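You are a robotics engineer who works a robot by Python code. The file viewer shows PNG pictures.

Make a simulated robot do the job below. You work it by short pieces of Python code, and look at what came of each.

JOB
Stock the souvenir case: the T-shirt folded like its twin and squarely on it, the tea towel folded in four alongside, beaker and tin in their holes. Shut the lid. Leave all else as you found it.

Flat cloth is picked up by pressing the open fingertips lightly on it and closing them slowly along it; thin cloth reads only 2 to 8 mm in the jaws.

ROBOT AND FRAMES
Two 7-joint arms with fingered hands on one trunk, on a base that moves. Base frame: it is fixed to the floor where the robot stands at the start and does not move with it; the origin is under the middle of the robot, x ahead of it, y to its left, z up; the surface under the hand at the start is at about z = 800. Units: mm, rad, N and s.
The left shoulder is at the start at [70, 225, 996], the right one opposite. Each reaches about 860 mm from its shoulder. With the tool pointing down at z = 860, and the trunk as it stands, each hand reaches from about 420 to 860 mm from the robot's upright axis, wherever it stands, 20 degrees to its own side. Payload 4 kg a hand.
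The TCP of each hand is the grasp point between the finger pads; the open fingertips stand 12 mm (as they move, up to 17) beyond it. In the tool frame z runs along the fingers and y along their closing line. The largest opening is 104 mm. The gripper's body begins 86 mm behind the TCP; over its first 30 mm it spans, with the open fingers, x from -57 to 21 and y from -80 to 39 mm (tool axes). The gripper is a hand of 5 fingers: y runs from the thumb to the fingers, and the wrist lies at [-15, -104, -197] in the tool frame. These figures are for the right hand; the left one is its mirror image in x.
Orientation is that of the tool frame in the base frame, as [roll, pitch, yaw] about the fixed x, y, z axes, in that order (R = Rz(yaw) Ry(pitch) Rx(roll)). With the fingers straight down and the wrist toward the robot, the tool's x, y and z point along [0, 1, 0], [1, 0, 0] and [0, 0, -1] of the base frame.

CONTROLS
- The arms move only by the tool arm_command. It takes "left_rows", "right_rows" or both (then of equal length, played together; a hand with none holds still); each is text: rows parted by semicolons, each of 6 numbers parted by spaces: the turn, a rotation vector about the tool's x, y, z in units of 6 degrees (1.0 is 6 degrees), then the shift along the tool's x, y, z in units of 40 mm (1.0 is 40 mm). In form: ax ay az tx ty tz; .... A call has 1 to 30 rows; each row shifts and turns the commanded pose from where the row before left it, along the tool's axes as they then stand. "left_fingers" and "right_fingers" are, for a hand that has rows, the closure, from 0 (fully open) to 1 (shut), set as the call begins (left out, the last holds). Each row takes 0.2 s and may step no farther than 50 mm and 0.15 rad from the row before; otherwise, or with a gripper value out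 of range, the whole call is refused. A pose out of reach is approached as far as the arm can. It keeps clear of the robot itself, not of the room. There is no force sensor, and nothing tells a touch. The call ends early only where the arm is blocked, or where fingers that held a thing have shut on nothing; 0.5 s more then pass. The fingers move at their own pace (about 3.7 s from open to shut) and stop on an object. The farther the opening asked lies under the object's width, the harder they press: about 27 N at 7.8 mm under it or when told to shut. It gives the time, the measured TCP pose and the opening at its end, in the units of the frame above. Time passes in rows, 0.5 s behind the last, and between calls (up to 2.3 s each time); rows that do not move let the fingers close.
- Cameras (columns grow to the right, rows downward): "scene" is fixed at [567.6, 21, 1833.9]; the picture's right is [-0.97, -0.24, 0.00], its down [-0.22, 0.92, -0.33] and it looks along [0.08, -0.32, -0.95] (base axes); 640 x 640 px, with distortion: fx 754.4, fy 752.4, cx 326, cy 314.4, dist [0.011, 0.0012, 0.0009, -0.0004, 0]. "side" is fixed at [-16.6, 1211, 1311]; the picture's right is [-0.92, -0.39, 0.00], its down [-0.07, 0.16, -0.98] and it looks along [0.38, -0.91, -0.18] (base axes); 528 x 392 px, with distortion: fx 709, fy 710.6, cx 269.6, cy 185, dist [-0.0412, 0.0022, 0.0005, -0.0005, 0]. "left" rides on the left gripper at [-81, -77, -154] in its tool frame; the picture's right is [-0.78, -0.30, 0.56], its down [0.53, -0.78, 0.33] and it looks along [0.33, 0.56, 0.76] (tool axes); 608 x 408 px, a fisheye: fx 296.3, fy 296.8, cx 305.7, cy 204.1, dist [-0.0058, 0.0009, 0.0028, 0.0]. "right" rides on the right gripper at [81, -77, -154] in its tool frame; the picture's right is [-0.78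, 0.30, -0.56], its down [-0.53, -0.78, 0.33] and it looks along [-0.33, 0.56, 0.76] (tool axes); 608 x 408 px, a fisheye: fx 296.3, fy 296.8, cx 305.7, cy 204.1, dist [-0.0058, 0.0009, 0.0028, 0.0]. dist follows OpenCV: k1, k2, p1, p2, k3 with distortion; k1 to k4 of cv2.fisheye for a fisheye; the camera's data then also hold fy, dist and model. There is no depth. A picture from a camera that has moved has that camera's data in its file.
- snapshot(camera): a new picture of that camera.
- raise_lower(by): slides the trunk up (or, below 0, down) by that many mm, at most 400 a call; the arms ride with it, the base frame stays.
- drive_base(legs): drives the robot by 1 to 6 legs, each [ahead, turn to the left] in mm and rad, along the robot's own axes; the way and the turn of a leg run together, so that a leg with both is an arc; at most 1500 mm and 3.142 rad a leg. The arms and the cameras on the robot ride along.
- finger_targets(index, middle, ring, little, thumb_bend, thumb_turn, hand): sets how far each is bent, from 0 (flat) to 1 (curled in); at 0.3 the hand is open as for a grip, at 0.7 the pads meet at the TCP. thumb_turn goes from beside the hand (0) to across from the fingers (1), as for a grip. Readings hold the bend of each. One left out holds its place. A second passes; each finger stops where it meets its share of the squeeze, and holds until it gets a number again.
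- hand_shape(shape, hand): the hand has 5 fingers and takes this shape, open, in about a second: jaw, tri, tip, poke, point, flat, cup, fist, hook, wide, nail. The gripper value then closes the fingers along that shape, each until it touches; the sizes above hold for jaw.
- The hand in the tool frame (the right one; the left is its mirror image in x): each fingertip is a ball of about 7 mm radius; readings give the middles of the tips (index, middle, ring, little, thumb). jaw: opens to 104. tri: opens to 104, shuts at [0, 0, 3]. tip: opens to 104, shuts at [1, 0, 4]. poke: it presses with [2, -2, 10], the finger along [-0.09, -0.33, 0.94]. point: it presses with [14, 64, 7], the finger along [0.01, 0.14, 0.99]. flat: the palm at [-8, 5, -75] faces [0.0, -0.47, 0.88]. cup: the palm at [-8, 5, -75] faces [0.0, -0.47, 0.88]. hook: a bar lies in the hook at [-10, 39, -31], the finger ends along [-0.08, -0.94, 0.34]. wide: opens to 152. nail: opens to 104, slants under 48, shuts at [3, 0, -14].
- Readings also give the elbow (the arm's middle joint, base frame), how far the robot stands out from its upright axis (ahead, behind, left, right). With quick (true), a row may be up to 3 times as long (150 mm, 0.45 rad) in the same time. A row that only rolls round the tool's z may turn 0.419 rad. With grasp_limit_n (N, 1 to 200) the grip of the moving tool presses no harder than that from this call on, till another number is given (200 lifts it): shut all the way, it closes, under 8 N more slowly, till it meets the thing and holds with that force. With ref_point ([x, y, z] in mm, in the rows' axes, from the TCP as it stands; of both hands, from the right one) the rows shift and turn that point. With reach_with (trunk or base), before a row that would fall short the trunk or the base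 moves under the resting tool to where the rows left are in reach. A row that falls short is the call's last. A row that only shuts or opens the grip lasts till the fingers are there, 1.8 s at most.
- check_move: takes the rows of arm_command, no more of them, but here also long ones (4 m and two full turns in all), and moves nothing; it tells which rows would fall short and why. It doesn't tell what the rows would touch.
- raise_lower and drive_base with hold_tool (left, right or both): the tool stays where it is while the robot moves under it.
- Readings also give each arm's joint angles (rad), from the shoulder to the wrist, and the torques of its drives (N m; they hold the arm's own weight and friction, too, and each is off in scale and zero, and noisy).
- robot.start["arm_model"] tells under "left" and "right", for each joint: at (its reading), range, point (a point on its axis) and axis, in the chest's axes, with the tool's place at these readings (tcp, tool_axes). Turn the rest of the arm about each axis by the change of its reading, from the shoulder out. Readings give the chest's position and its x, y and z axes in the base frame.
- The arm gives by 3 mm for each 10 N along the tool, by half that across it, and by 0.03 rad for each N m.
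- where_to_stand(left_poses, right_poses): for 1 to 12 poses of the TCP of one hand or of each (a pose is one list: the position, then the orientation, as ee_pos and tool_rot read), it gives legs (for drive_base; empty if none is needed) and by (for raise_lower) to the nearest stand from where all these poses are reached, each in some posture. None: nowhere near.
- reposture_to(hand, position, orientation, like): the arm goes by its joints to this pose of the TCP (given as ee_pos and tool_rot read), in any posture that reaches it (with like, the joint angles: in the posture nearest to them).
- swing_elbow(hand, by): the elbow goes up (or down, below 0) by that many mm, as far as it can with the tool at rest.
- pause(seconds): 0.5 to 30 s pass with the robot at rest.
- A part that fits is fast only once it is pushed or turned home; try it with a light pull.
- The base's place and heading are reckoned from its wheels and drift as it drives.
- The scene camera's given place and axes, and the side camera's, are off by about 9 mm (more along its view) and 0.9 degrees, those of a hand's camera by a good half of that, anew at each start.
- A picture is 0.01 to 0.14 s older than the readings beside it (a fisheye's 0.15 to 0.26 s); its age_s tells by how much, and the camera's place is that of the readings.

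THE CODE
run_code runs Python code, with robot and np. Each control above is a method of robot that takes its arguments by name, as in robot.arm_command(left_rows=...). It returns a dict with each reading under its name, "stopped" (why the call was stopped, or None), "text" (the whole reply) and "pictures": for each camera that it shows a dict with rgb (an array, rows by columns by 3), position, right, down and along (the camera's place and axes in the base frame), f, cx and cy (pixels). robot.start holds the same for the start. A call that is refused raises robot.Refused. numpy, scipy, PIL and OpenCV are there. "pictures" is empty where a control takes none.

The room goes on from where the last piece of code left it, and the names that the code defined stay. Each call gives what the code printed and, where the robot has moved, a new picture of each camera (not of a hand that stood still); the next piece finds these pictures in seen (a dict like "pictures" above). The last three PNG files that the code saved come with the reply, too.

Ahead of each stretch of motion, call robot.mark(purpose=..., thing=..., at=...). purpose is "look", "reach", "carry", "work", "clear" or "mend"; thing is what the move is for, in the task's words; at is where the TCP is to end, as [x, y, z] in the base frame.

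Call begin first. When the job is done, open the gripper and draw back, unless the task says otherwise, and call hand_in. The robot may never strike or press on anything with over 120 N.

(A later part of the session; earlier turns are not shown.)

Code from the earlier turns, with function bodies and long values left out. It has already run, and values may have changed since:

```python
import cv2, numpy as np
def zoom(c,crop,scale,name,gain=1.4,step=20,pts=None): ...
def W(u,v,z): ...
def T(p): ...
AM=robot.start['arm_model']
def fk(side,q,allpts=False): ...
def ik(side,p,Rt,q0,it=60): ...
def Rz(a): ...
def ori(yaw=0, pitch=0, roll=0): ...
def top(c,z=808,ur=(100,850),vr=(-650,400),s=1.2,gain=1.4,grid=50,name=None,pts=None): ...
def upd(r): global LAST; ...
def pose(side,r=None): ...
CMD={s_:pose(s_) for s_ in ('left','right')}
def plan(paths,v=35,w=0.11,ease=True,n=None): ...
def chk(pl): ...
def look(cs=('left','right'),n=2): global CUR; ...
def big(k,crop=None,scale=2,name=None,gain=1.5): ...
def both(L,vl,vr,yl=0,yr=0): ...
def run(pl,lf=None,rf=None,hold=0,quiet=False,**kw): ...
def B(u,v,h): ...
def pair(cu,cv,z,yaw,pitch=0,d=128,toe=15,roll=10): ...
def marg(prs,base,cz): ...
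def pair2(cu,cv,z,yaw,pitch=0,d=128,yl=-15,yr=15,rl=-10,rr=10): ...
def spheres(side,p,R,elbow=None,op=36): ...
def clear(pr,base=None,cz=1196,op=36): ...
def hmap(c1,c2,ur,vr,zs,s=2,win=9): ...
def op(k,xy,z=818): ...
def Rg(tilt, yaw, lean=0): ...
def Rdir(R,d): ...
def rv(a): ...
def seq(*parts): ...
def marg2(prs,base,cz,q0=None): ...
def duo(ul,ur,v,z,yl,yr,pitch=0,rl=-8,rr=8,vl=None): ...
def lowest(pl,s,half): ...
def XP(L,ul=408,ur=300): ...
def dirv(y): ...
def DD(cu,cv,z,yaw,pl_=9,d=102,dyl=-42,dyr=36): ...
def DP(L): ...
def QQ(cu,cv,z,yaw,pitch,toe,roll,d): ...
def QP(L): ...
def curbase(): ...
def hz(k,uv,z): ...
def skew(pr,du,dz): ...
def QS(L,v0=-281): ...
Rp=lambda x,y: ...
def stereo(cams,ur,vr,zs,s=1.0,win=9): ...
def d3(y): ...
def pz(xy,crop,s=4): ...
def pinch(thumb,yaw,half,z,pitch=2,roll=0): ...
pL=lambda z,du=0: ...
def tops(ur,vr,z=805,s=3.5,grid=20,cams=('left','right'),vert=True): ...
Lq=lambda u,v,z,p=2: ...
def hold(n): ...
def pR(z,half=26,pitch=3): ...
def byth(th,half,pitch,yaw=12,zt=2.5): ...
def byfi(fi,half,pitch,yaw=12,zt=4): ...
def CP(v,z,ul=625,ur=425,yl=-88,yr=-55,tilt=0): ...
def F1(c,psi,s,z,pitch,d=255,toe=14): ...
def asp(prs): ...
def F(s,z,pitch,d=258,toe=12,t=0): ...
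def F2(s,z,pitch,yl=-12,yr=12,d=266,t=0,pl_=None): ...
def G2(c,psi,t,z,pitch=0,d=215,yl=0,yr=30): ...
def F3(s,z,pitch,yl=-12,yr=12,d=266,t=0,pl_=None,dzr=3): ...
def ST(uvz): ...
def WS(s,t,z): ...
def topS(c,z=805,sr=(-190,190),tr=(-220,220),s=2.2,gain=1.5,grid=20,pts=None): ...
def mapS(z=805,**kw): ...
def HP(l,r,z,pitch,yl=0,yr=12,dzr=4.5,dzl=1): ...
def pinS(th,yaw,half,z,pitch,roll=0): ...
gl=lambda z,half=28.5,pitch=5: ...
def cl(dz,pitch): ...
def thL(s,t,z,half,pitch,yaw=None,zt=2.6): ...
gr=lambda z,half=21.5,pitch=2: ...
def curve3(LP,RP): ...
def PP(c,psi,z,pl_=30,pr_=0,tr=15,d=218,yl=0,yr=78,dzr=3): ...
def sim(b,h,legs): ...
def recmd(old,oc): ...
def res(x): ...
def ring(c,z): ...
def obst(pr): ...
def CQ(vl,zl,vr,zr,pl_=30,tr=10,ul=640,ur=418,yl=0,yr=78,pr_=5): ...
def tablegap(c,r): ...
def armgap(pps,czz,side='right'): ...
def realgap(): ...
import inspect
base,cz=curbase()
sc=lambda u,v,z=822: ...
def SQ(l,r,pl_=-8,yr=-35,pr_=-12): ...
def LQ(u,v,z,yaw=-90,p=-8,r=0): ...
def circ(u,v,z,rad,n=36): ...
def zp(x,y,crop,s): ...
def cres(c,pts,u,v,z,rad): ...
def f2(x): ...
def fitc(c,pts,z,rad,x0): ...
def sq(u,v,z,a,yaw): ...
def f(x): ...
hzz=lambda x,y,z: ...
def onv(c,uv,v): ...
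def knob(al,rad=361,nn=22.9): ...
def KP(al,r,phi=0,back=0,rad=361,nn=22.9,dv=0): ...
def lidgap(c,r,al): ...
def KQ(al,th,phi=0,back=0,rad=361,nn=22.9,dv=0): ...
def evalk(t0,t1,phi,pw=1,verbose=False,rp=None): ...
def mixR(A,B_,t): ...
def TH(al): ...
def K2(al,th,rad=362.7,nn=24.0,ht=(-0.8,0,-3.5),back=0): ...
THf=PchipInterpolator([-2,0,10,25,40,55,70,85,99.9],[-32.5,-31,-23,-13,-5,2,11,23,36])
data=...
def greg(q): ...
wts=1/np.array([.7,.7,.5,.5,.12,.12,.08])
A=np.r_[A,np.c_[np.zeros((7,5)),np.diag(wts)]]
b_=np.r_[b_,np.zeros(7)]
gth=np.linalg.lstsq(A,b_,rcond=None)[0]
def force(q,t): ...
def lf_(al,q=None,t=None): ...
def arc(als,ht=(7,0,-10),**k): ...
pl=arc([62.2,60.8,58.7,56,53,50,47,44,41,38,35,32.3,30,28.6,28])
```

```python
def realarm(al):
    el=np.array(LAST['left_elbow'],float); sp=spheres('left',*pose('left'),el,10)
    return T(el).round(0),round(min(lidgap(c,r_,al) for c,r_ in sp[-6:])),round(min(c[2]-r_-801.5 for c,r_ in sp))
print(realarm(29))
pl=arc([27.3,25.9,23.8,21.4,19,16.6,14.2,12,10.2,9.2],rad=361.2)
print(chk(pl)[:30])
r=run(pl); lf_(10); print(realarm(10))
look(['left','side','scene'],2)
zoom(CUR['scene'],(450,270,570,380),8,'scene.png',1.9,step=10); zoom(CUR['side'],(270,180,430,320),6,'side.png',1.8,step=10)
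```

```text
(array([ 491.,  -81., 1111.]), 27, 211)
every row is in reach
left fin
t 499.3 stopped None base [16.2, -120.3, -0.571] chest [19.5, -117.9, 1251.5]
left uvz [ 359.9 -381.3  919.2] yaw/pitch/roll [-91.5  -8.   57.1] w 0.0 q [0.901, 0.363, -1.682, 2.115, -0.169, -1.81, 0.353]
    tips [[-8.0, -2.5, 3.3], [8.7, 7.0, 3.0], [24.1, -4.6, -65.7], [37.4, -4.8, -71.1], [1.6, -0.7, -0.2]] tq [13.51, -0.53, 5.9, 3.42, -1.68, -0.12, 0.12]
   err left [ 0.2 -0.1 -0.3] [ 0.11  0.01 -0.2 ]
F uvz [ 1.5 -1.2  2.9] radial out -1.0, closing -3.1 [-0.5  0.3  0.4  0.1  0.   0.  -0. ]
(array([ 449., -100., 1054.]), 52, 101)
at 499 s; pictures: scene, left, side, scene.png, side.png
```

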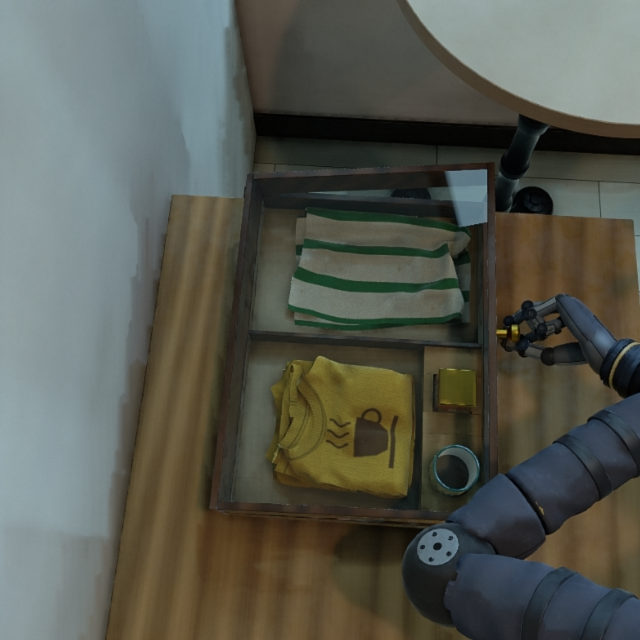

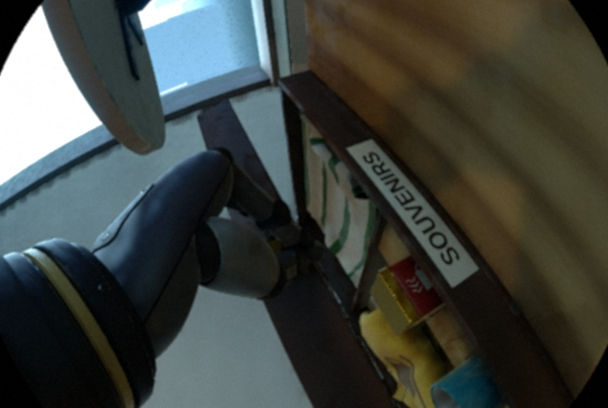

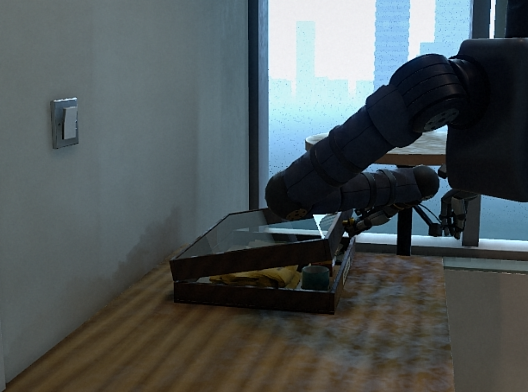

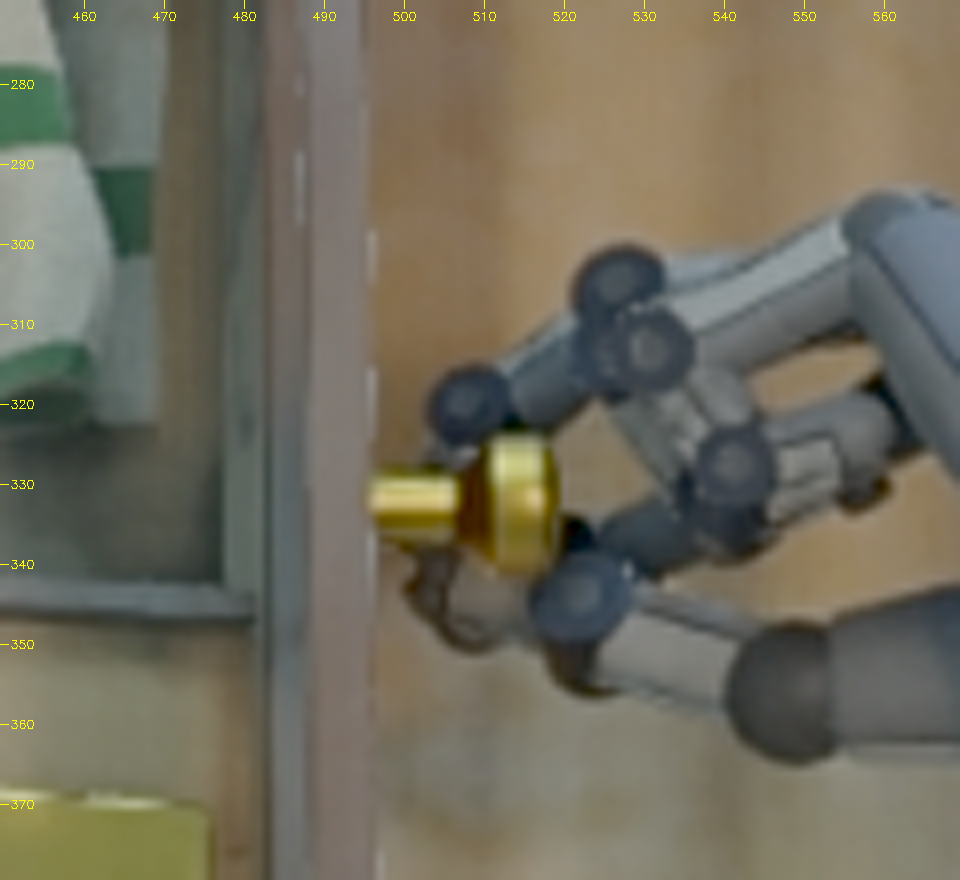

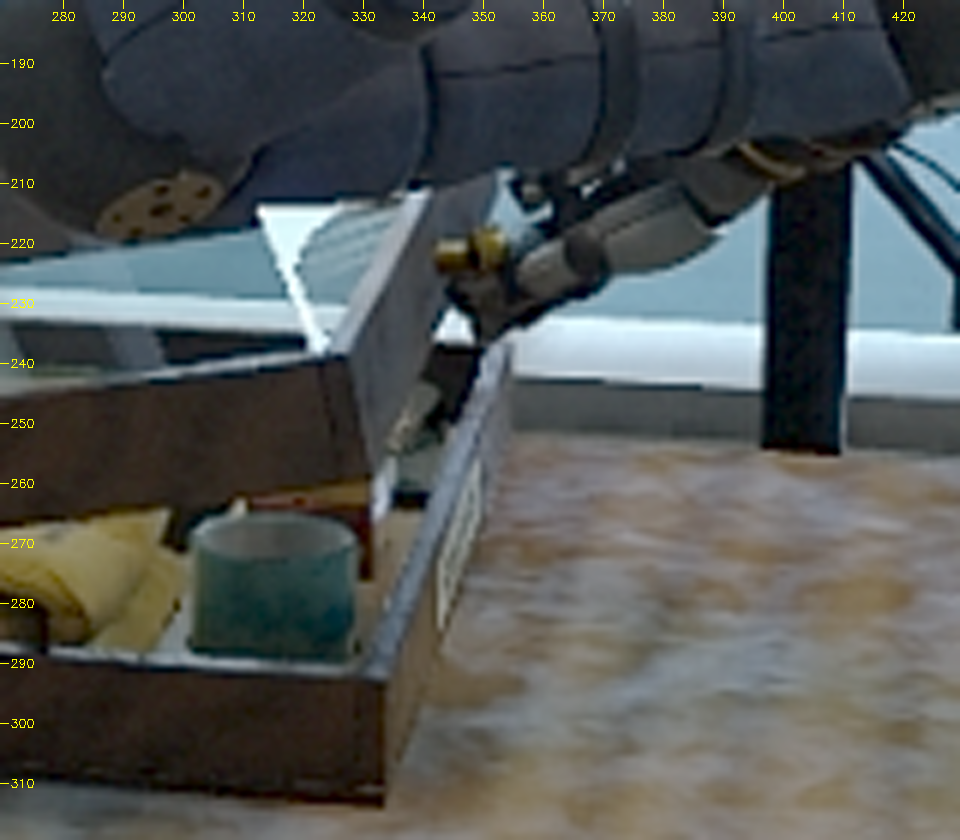

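```python
pl=arc([8.5,7.3,5.8,4.3,2.9,1.7,0.7,-0.1,-0.8,-1.4,-2.0,-2.6],rad=361.7)
print(chk(pl)[:30],[T(p[0]).round(0) for p in pl['left'][-2:]])
r=run(pl); lf_(0); print(realarm(0))
look(['left','side','scene'],2)
zoom(CUR['scene'],(450,280,570,390),8,'scene.png',1.9,step=10); zoom(CUR['side'],(160,200,400,330),5,'side.png',1.8,step=10)
```

```text
every row is in reach
left fin [array([ 351., -381.,  850.]), array([ 350., -381.,  846.])]
t 502.9 stopped None base [16.2, -120.3, -0.571] chest [19.3, -117.9, 1251.3]
left uvz [ 350.8 -381.6  845.1] yaw/pitch/roll [-89.7  -8.   59.7] w 0.0 q [0.801, 0.305, -1.791, 1.902, -0.309, -1.737, 0.459]
    tips [[-8.5, -1.0, 2.8], [9.9, 7.5, 3.6], [24.9, -3.2, -67.7], [37.1, -3.8, -73.3], [1.7, 2.0, -0.9]] tq [10.71, -2.06, 3.96, 3.69, -1.17, -0.3, 0.22]
   err left [ 0.4 -0.6 -0.8] [ 0.01 -0.04 -0.11]
F uvz [-0.8  0.7  1.4] radial out 0.8, closing -1.4 [-1.  -0.3 -0.1 -0.4 -0.1 -0.  -0. ]
(array([ 423., -100., 1025.]), 63, 27)
at 503 s; pictures: scene, left, side, scene.png, side.png
```

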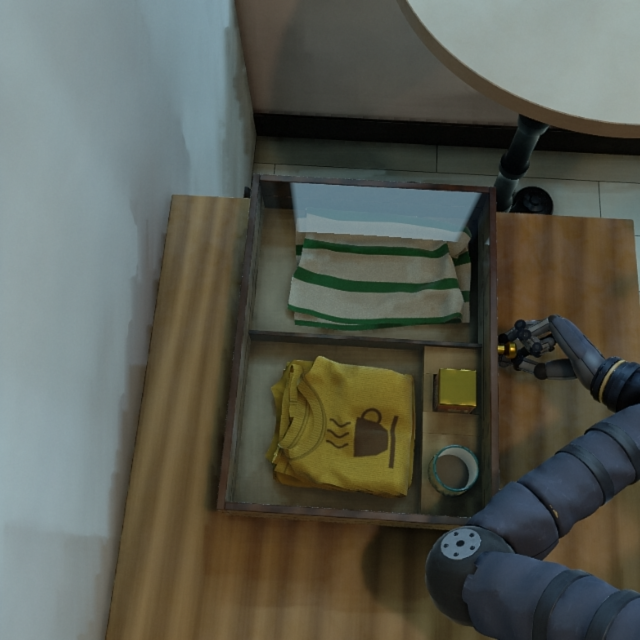

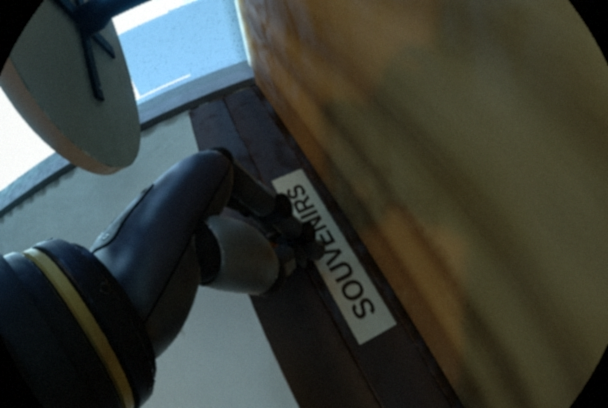

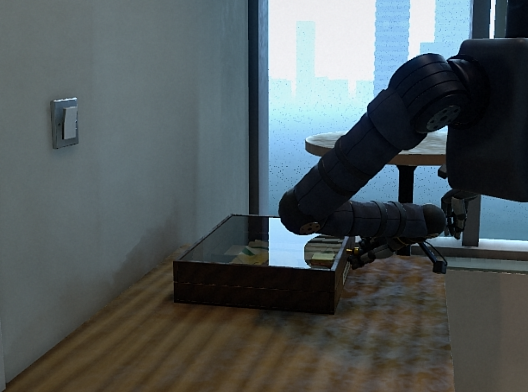

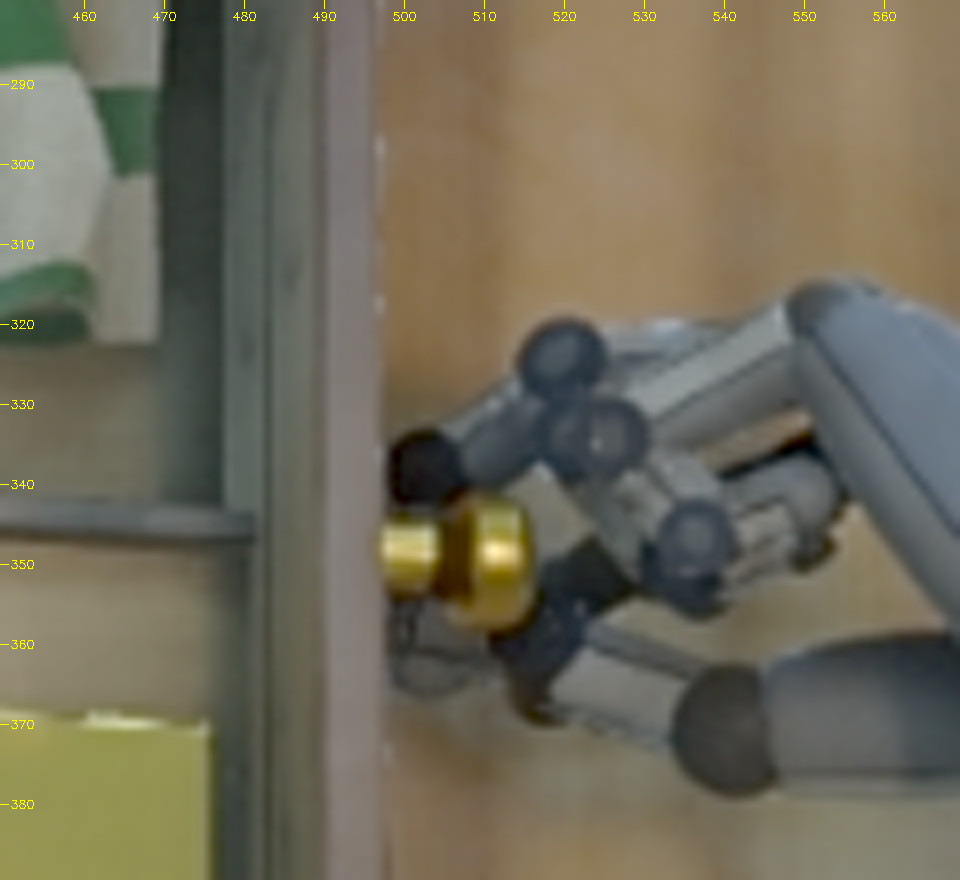

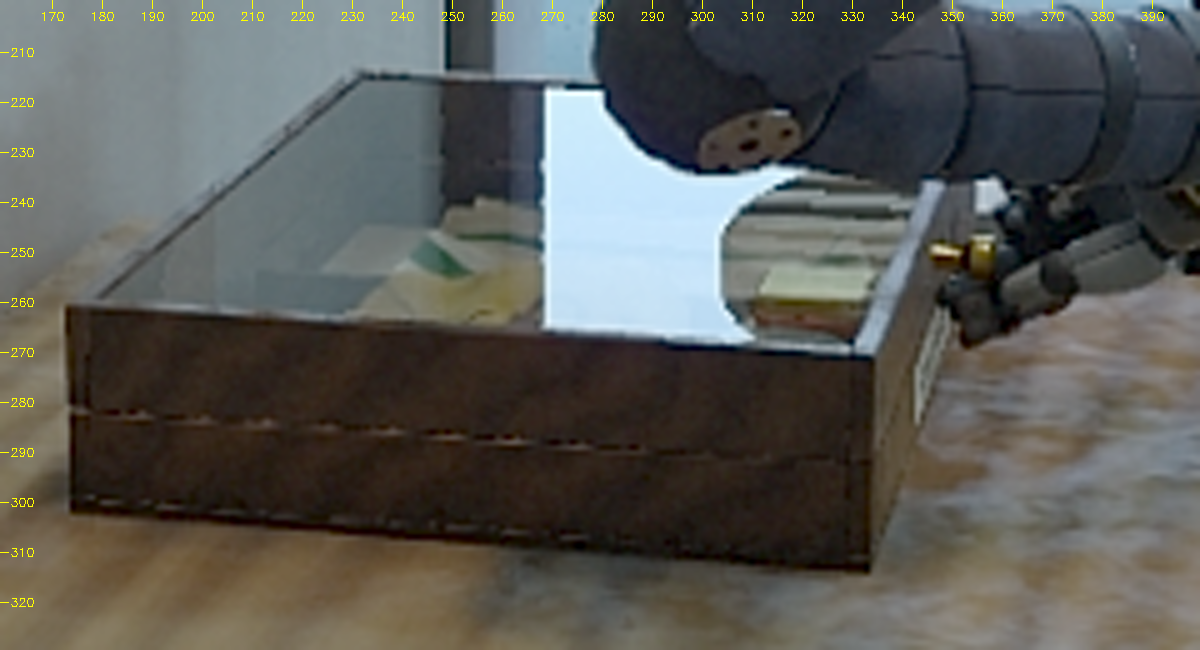

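```python
wl=[(W(318,-380,846),ori(-90,-7,55)),(W(285,-368,885),ori(-90,-4,38)),(W(262,-345,935),ori(-90,0,22))]
pl=plan({'left':wl,'right':[CMD['right']]*3},v=20)
print(chk(pl)[:200],len(pl['left']))
print(marg([{'left':p} for p in pl['left']],base,cz).round(2))
print([clear({'left':a_,'right':CMD['right']},base,cz,59)[0] for a_ in pl['left']])
print([round(min(c[2]-r_-801.5 for c,r_ in spheres('left',*p,None,59))) for p in pl['left']],obst({'right':CMD['right']}))
```

```text
every row is in reach
left fingertips at the last pose, as now bent (base frame): [[314.0, -292.0, 928.0], [333.0, -298.0, 934.0], [318.0, -289.0, 1007.0], [327.0, -287.0, 1016.0], [322.0, -294.0, 936 10
[0.4  0.52 0.55 0.48 0.4  0.33 0.26 0.19 0.13 0.11]
[100, 98, 97, 93, 89, 88, 83, 80, 81, 79]
[21, 22, 23, 35, 52, 68, 83, 99, 113, 120] (70, 546)
at 503 s; pictures: scene, side
```

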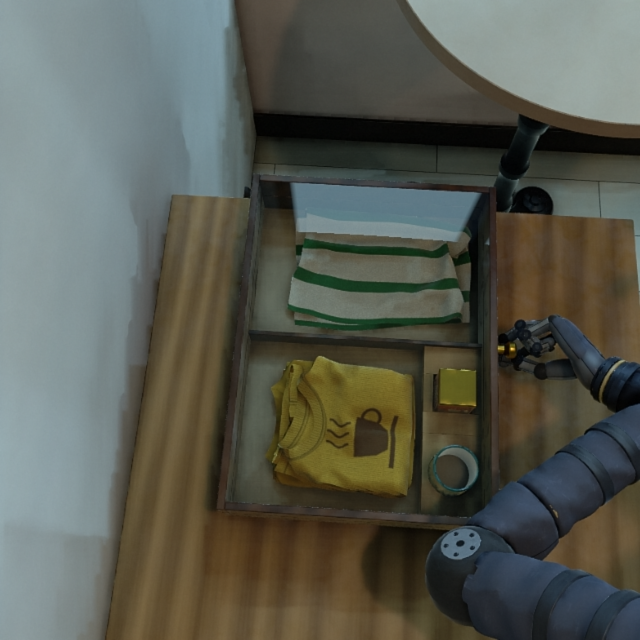

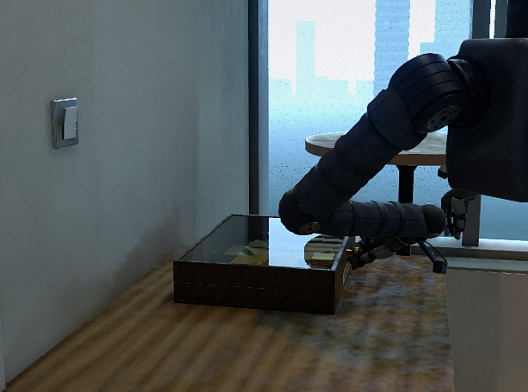

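```python
wl=[(W(316,-380,846),ori(-90,-7,55)),(W(283,-372,885),ori(-90,-4,38)),(W(258,-356,932),ori(-90,0,22))]
pl=plan({'left':wl,'right':[CMD['right']]*3},v=16)
print(chk(pl)[:30],len(pl['left']),[clear({'left':a_,'right':CMD['right']},base,cz,59)[0] for a_ in pl['left']][-1])
robot.mark(purpose='clear',thing='lid',at=[float(x) for x in wl[-1][0].round(0)])
r=run(pl,lf=0.1,rf=0.1,hold=2)
look(['side','scene','left'],4)
top(CUR['scene'],834,(300,760),(-660,-100),s=2,grid=0,name='top.png'); zoom(CUR['side'],(160,200,400,330),5,'side.png',1.8,step=10); big('left',None,2,'left.png',1.8)
```

```text
every row is in reach
left fin 12 72
t 505.9 stopped None base [16.2, -120.3, -0.571] chest [19.4, -117.9, 1251.4]
left uvz [ 258.7 -356.7  931.2] yaw/pitch/roll [-90.1  -0.2  22.3] w 96.0 q [0.717, 0.384, -1.414, 2.358, 0.105, -1.745, 0.599]
    tips [[-9.2, 54.1, 4.3], [9.4, 54.9, 3.6], [24.9, -7.0, -56.2], [36.0, -8.2, -62.4], [-0.2, -54.9, 2.3]] tq [10.51, -2.22, 3.1, 3.51, -0.71, 0.25, 0.1]
right uvz [ 123.6 -568.9  881.1] yaw/pitch/roll [-60.2  -0.4   0. ] w 91.5 q [1.395, 1.051, -2.107, 2.349, 0.342, -1.349, 1.946]
    tips [[6.2, 53.8, 3.7], [-11.7, 53.7, 4.2], [-28.4, 55.4, 0.3], [-42.3, 52.6, -15.8], [0.5, -54.5, 3.6]] tq [9.58, 1.07, 4.97, 2.62, -0.71, -0.25, -0.05]
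   err left [ 0.7 -0.7 -0.8] [ 0.24 -0.25 -0.11]
   err right [-1.4  1.1 -2.9] [ 0.29  0.24 -0.22]
at 506 s; pictures: scene, right, left, side, top.png, side.png, left.png
```

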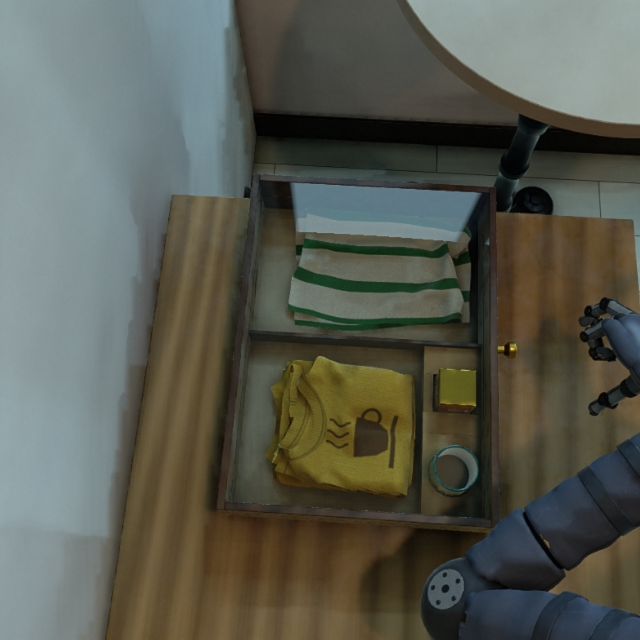

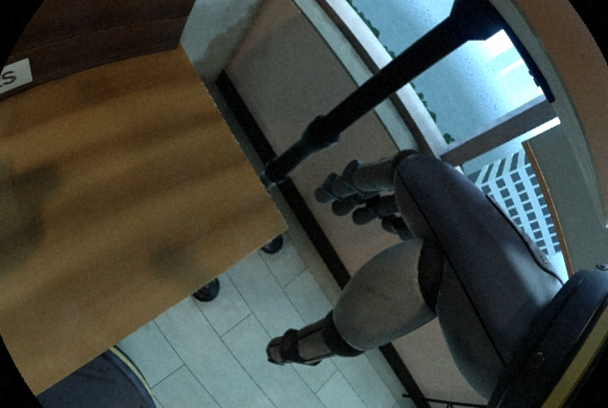

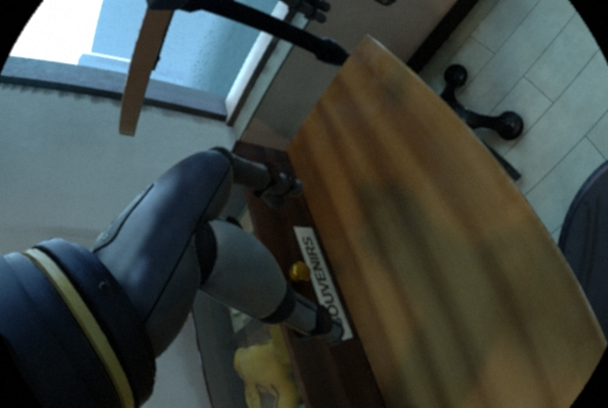

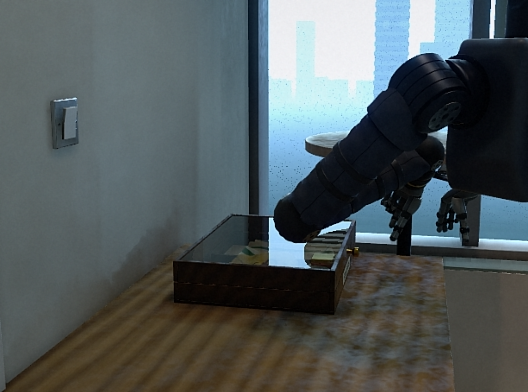

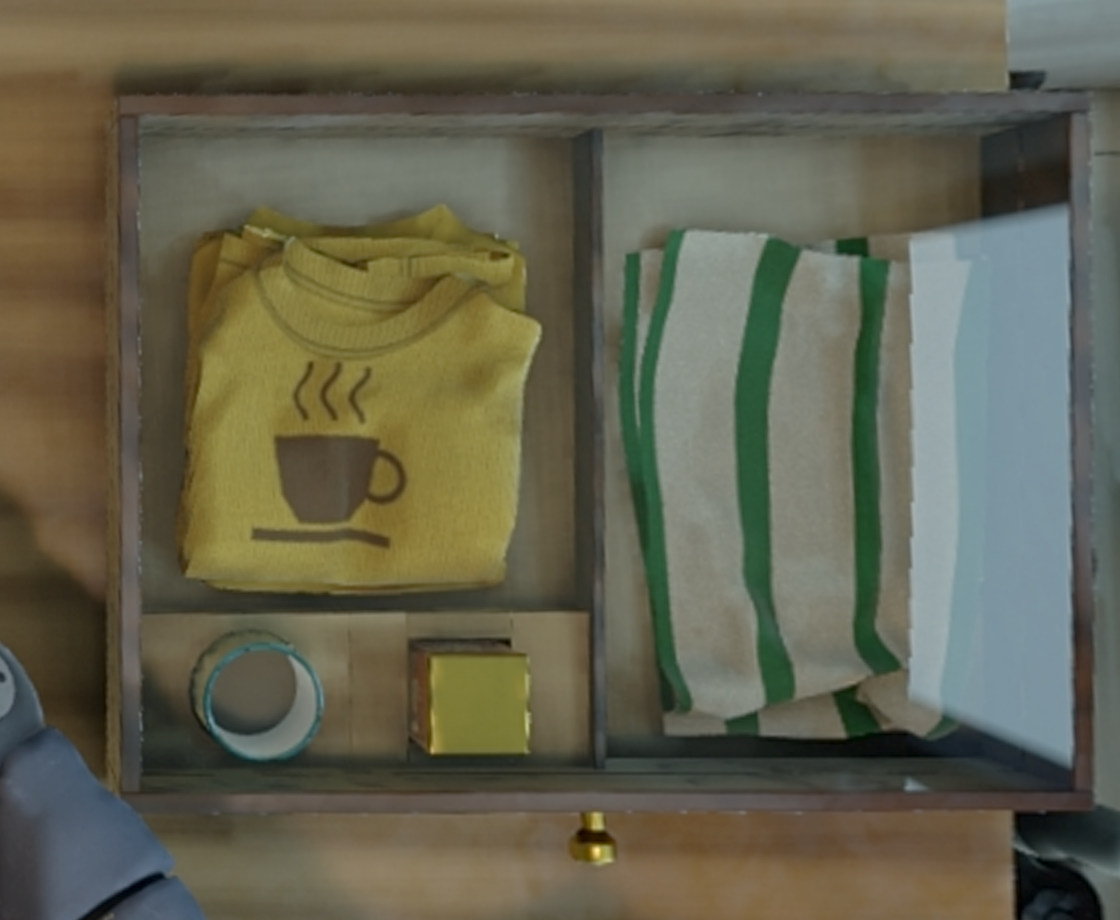

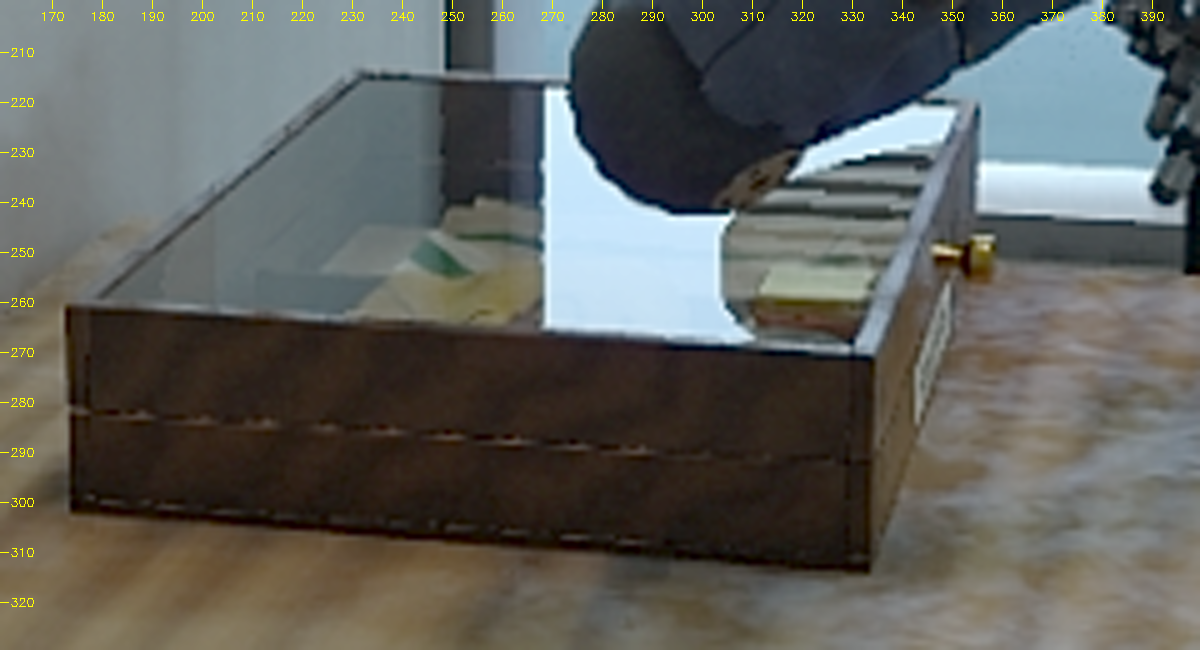

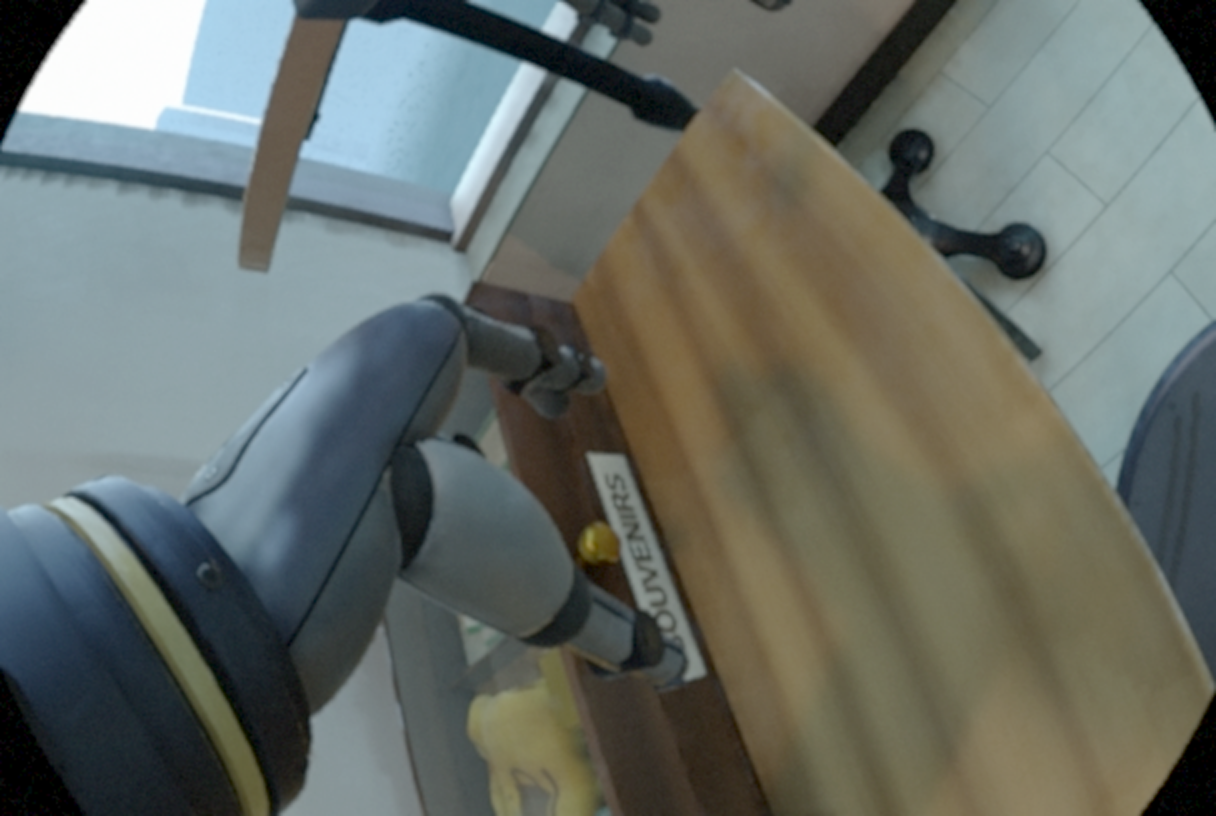

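Request:
hand_in()

```text
Handed in.
```

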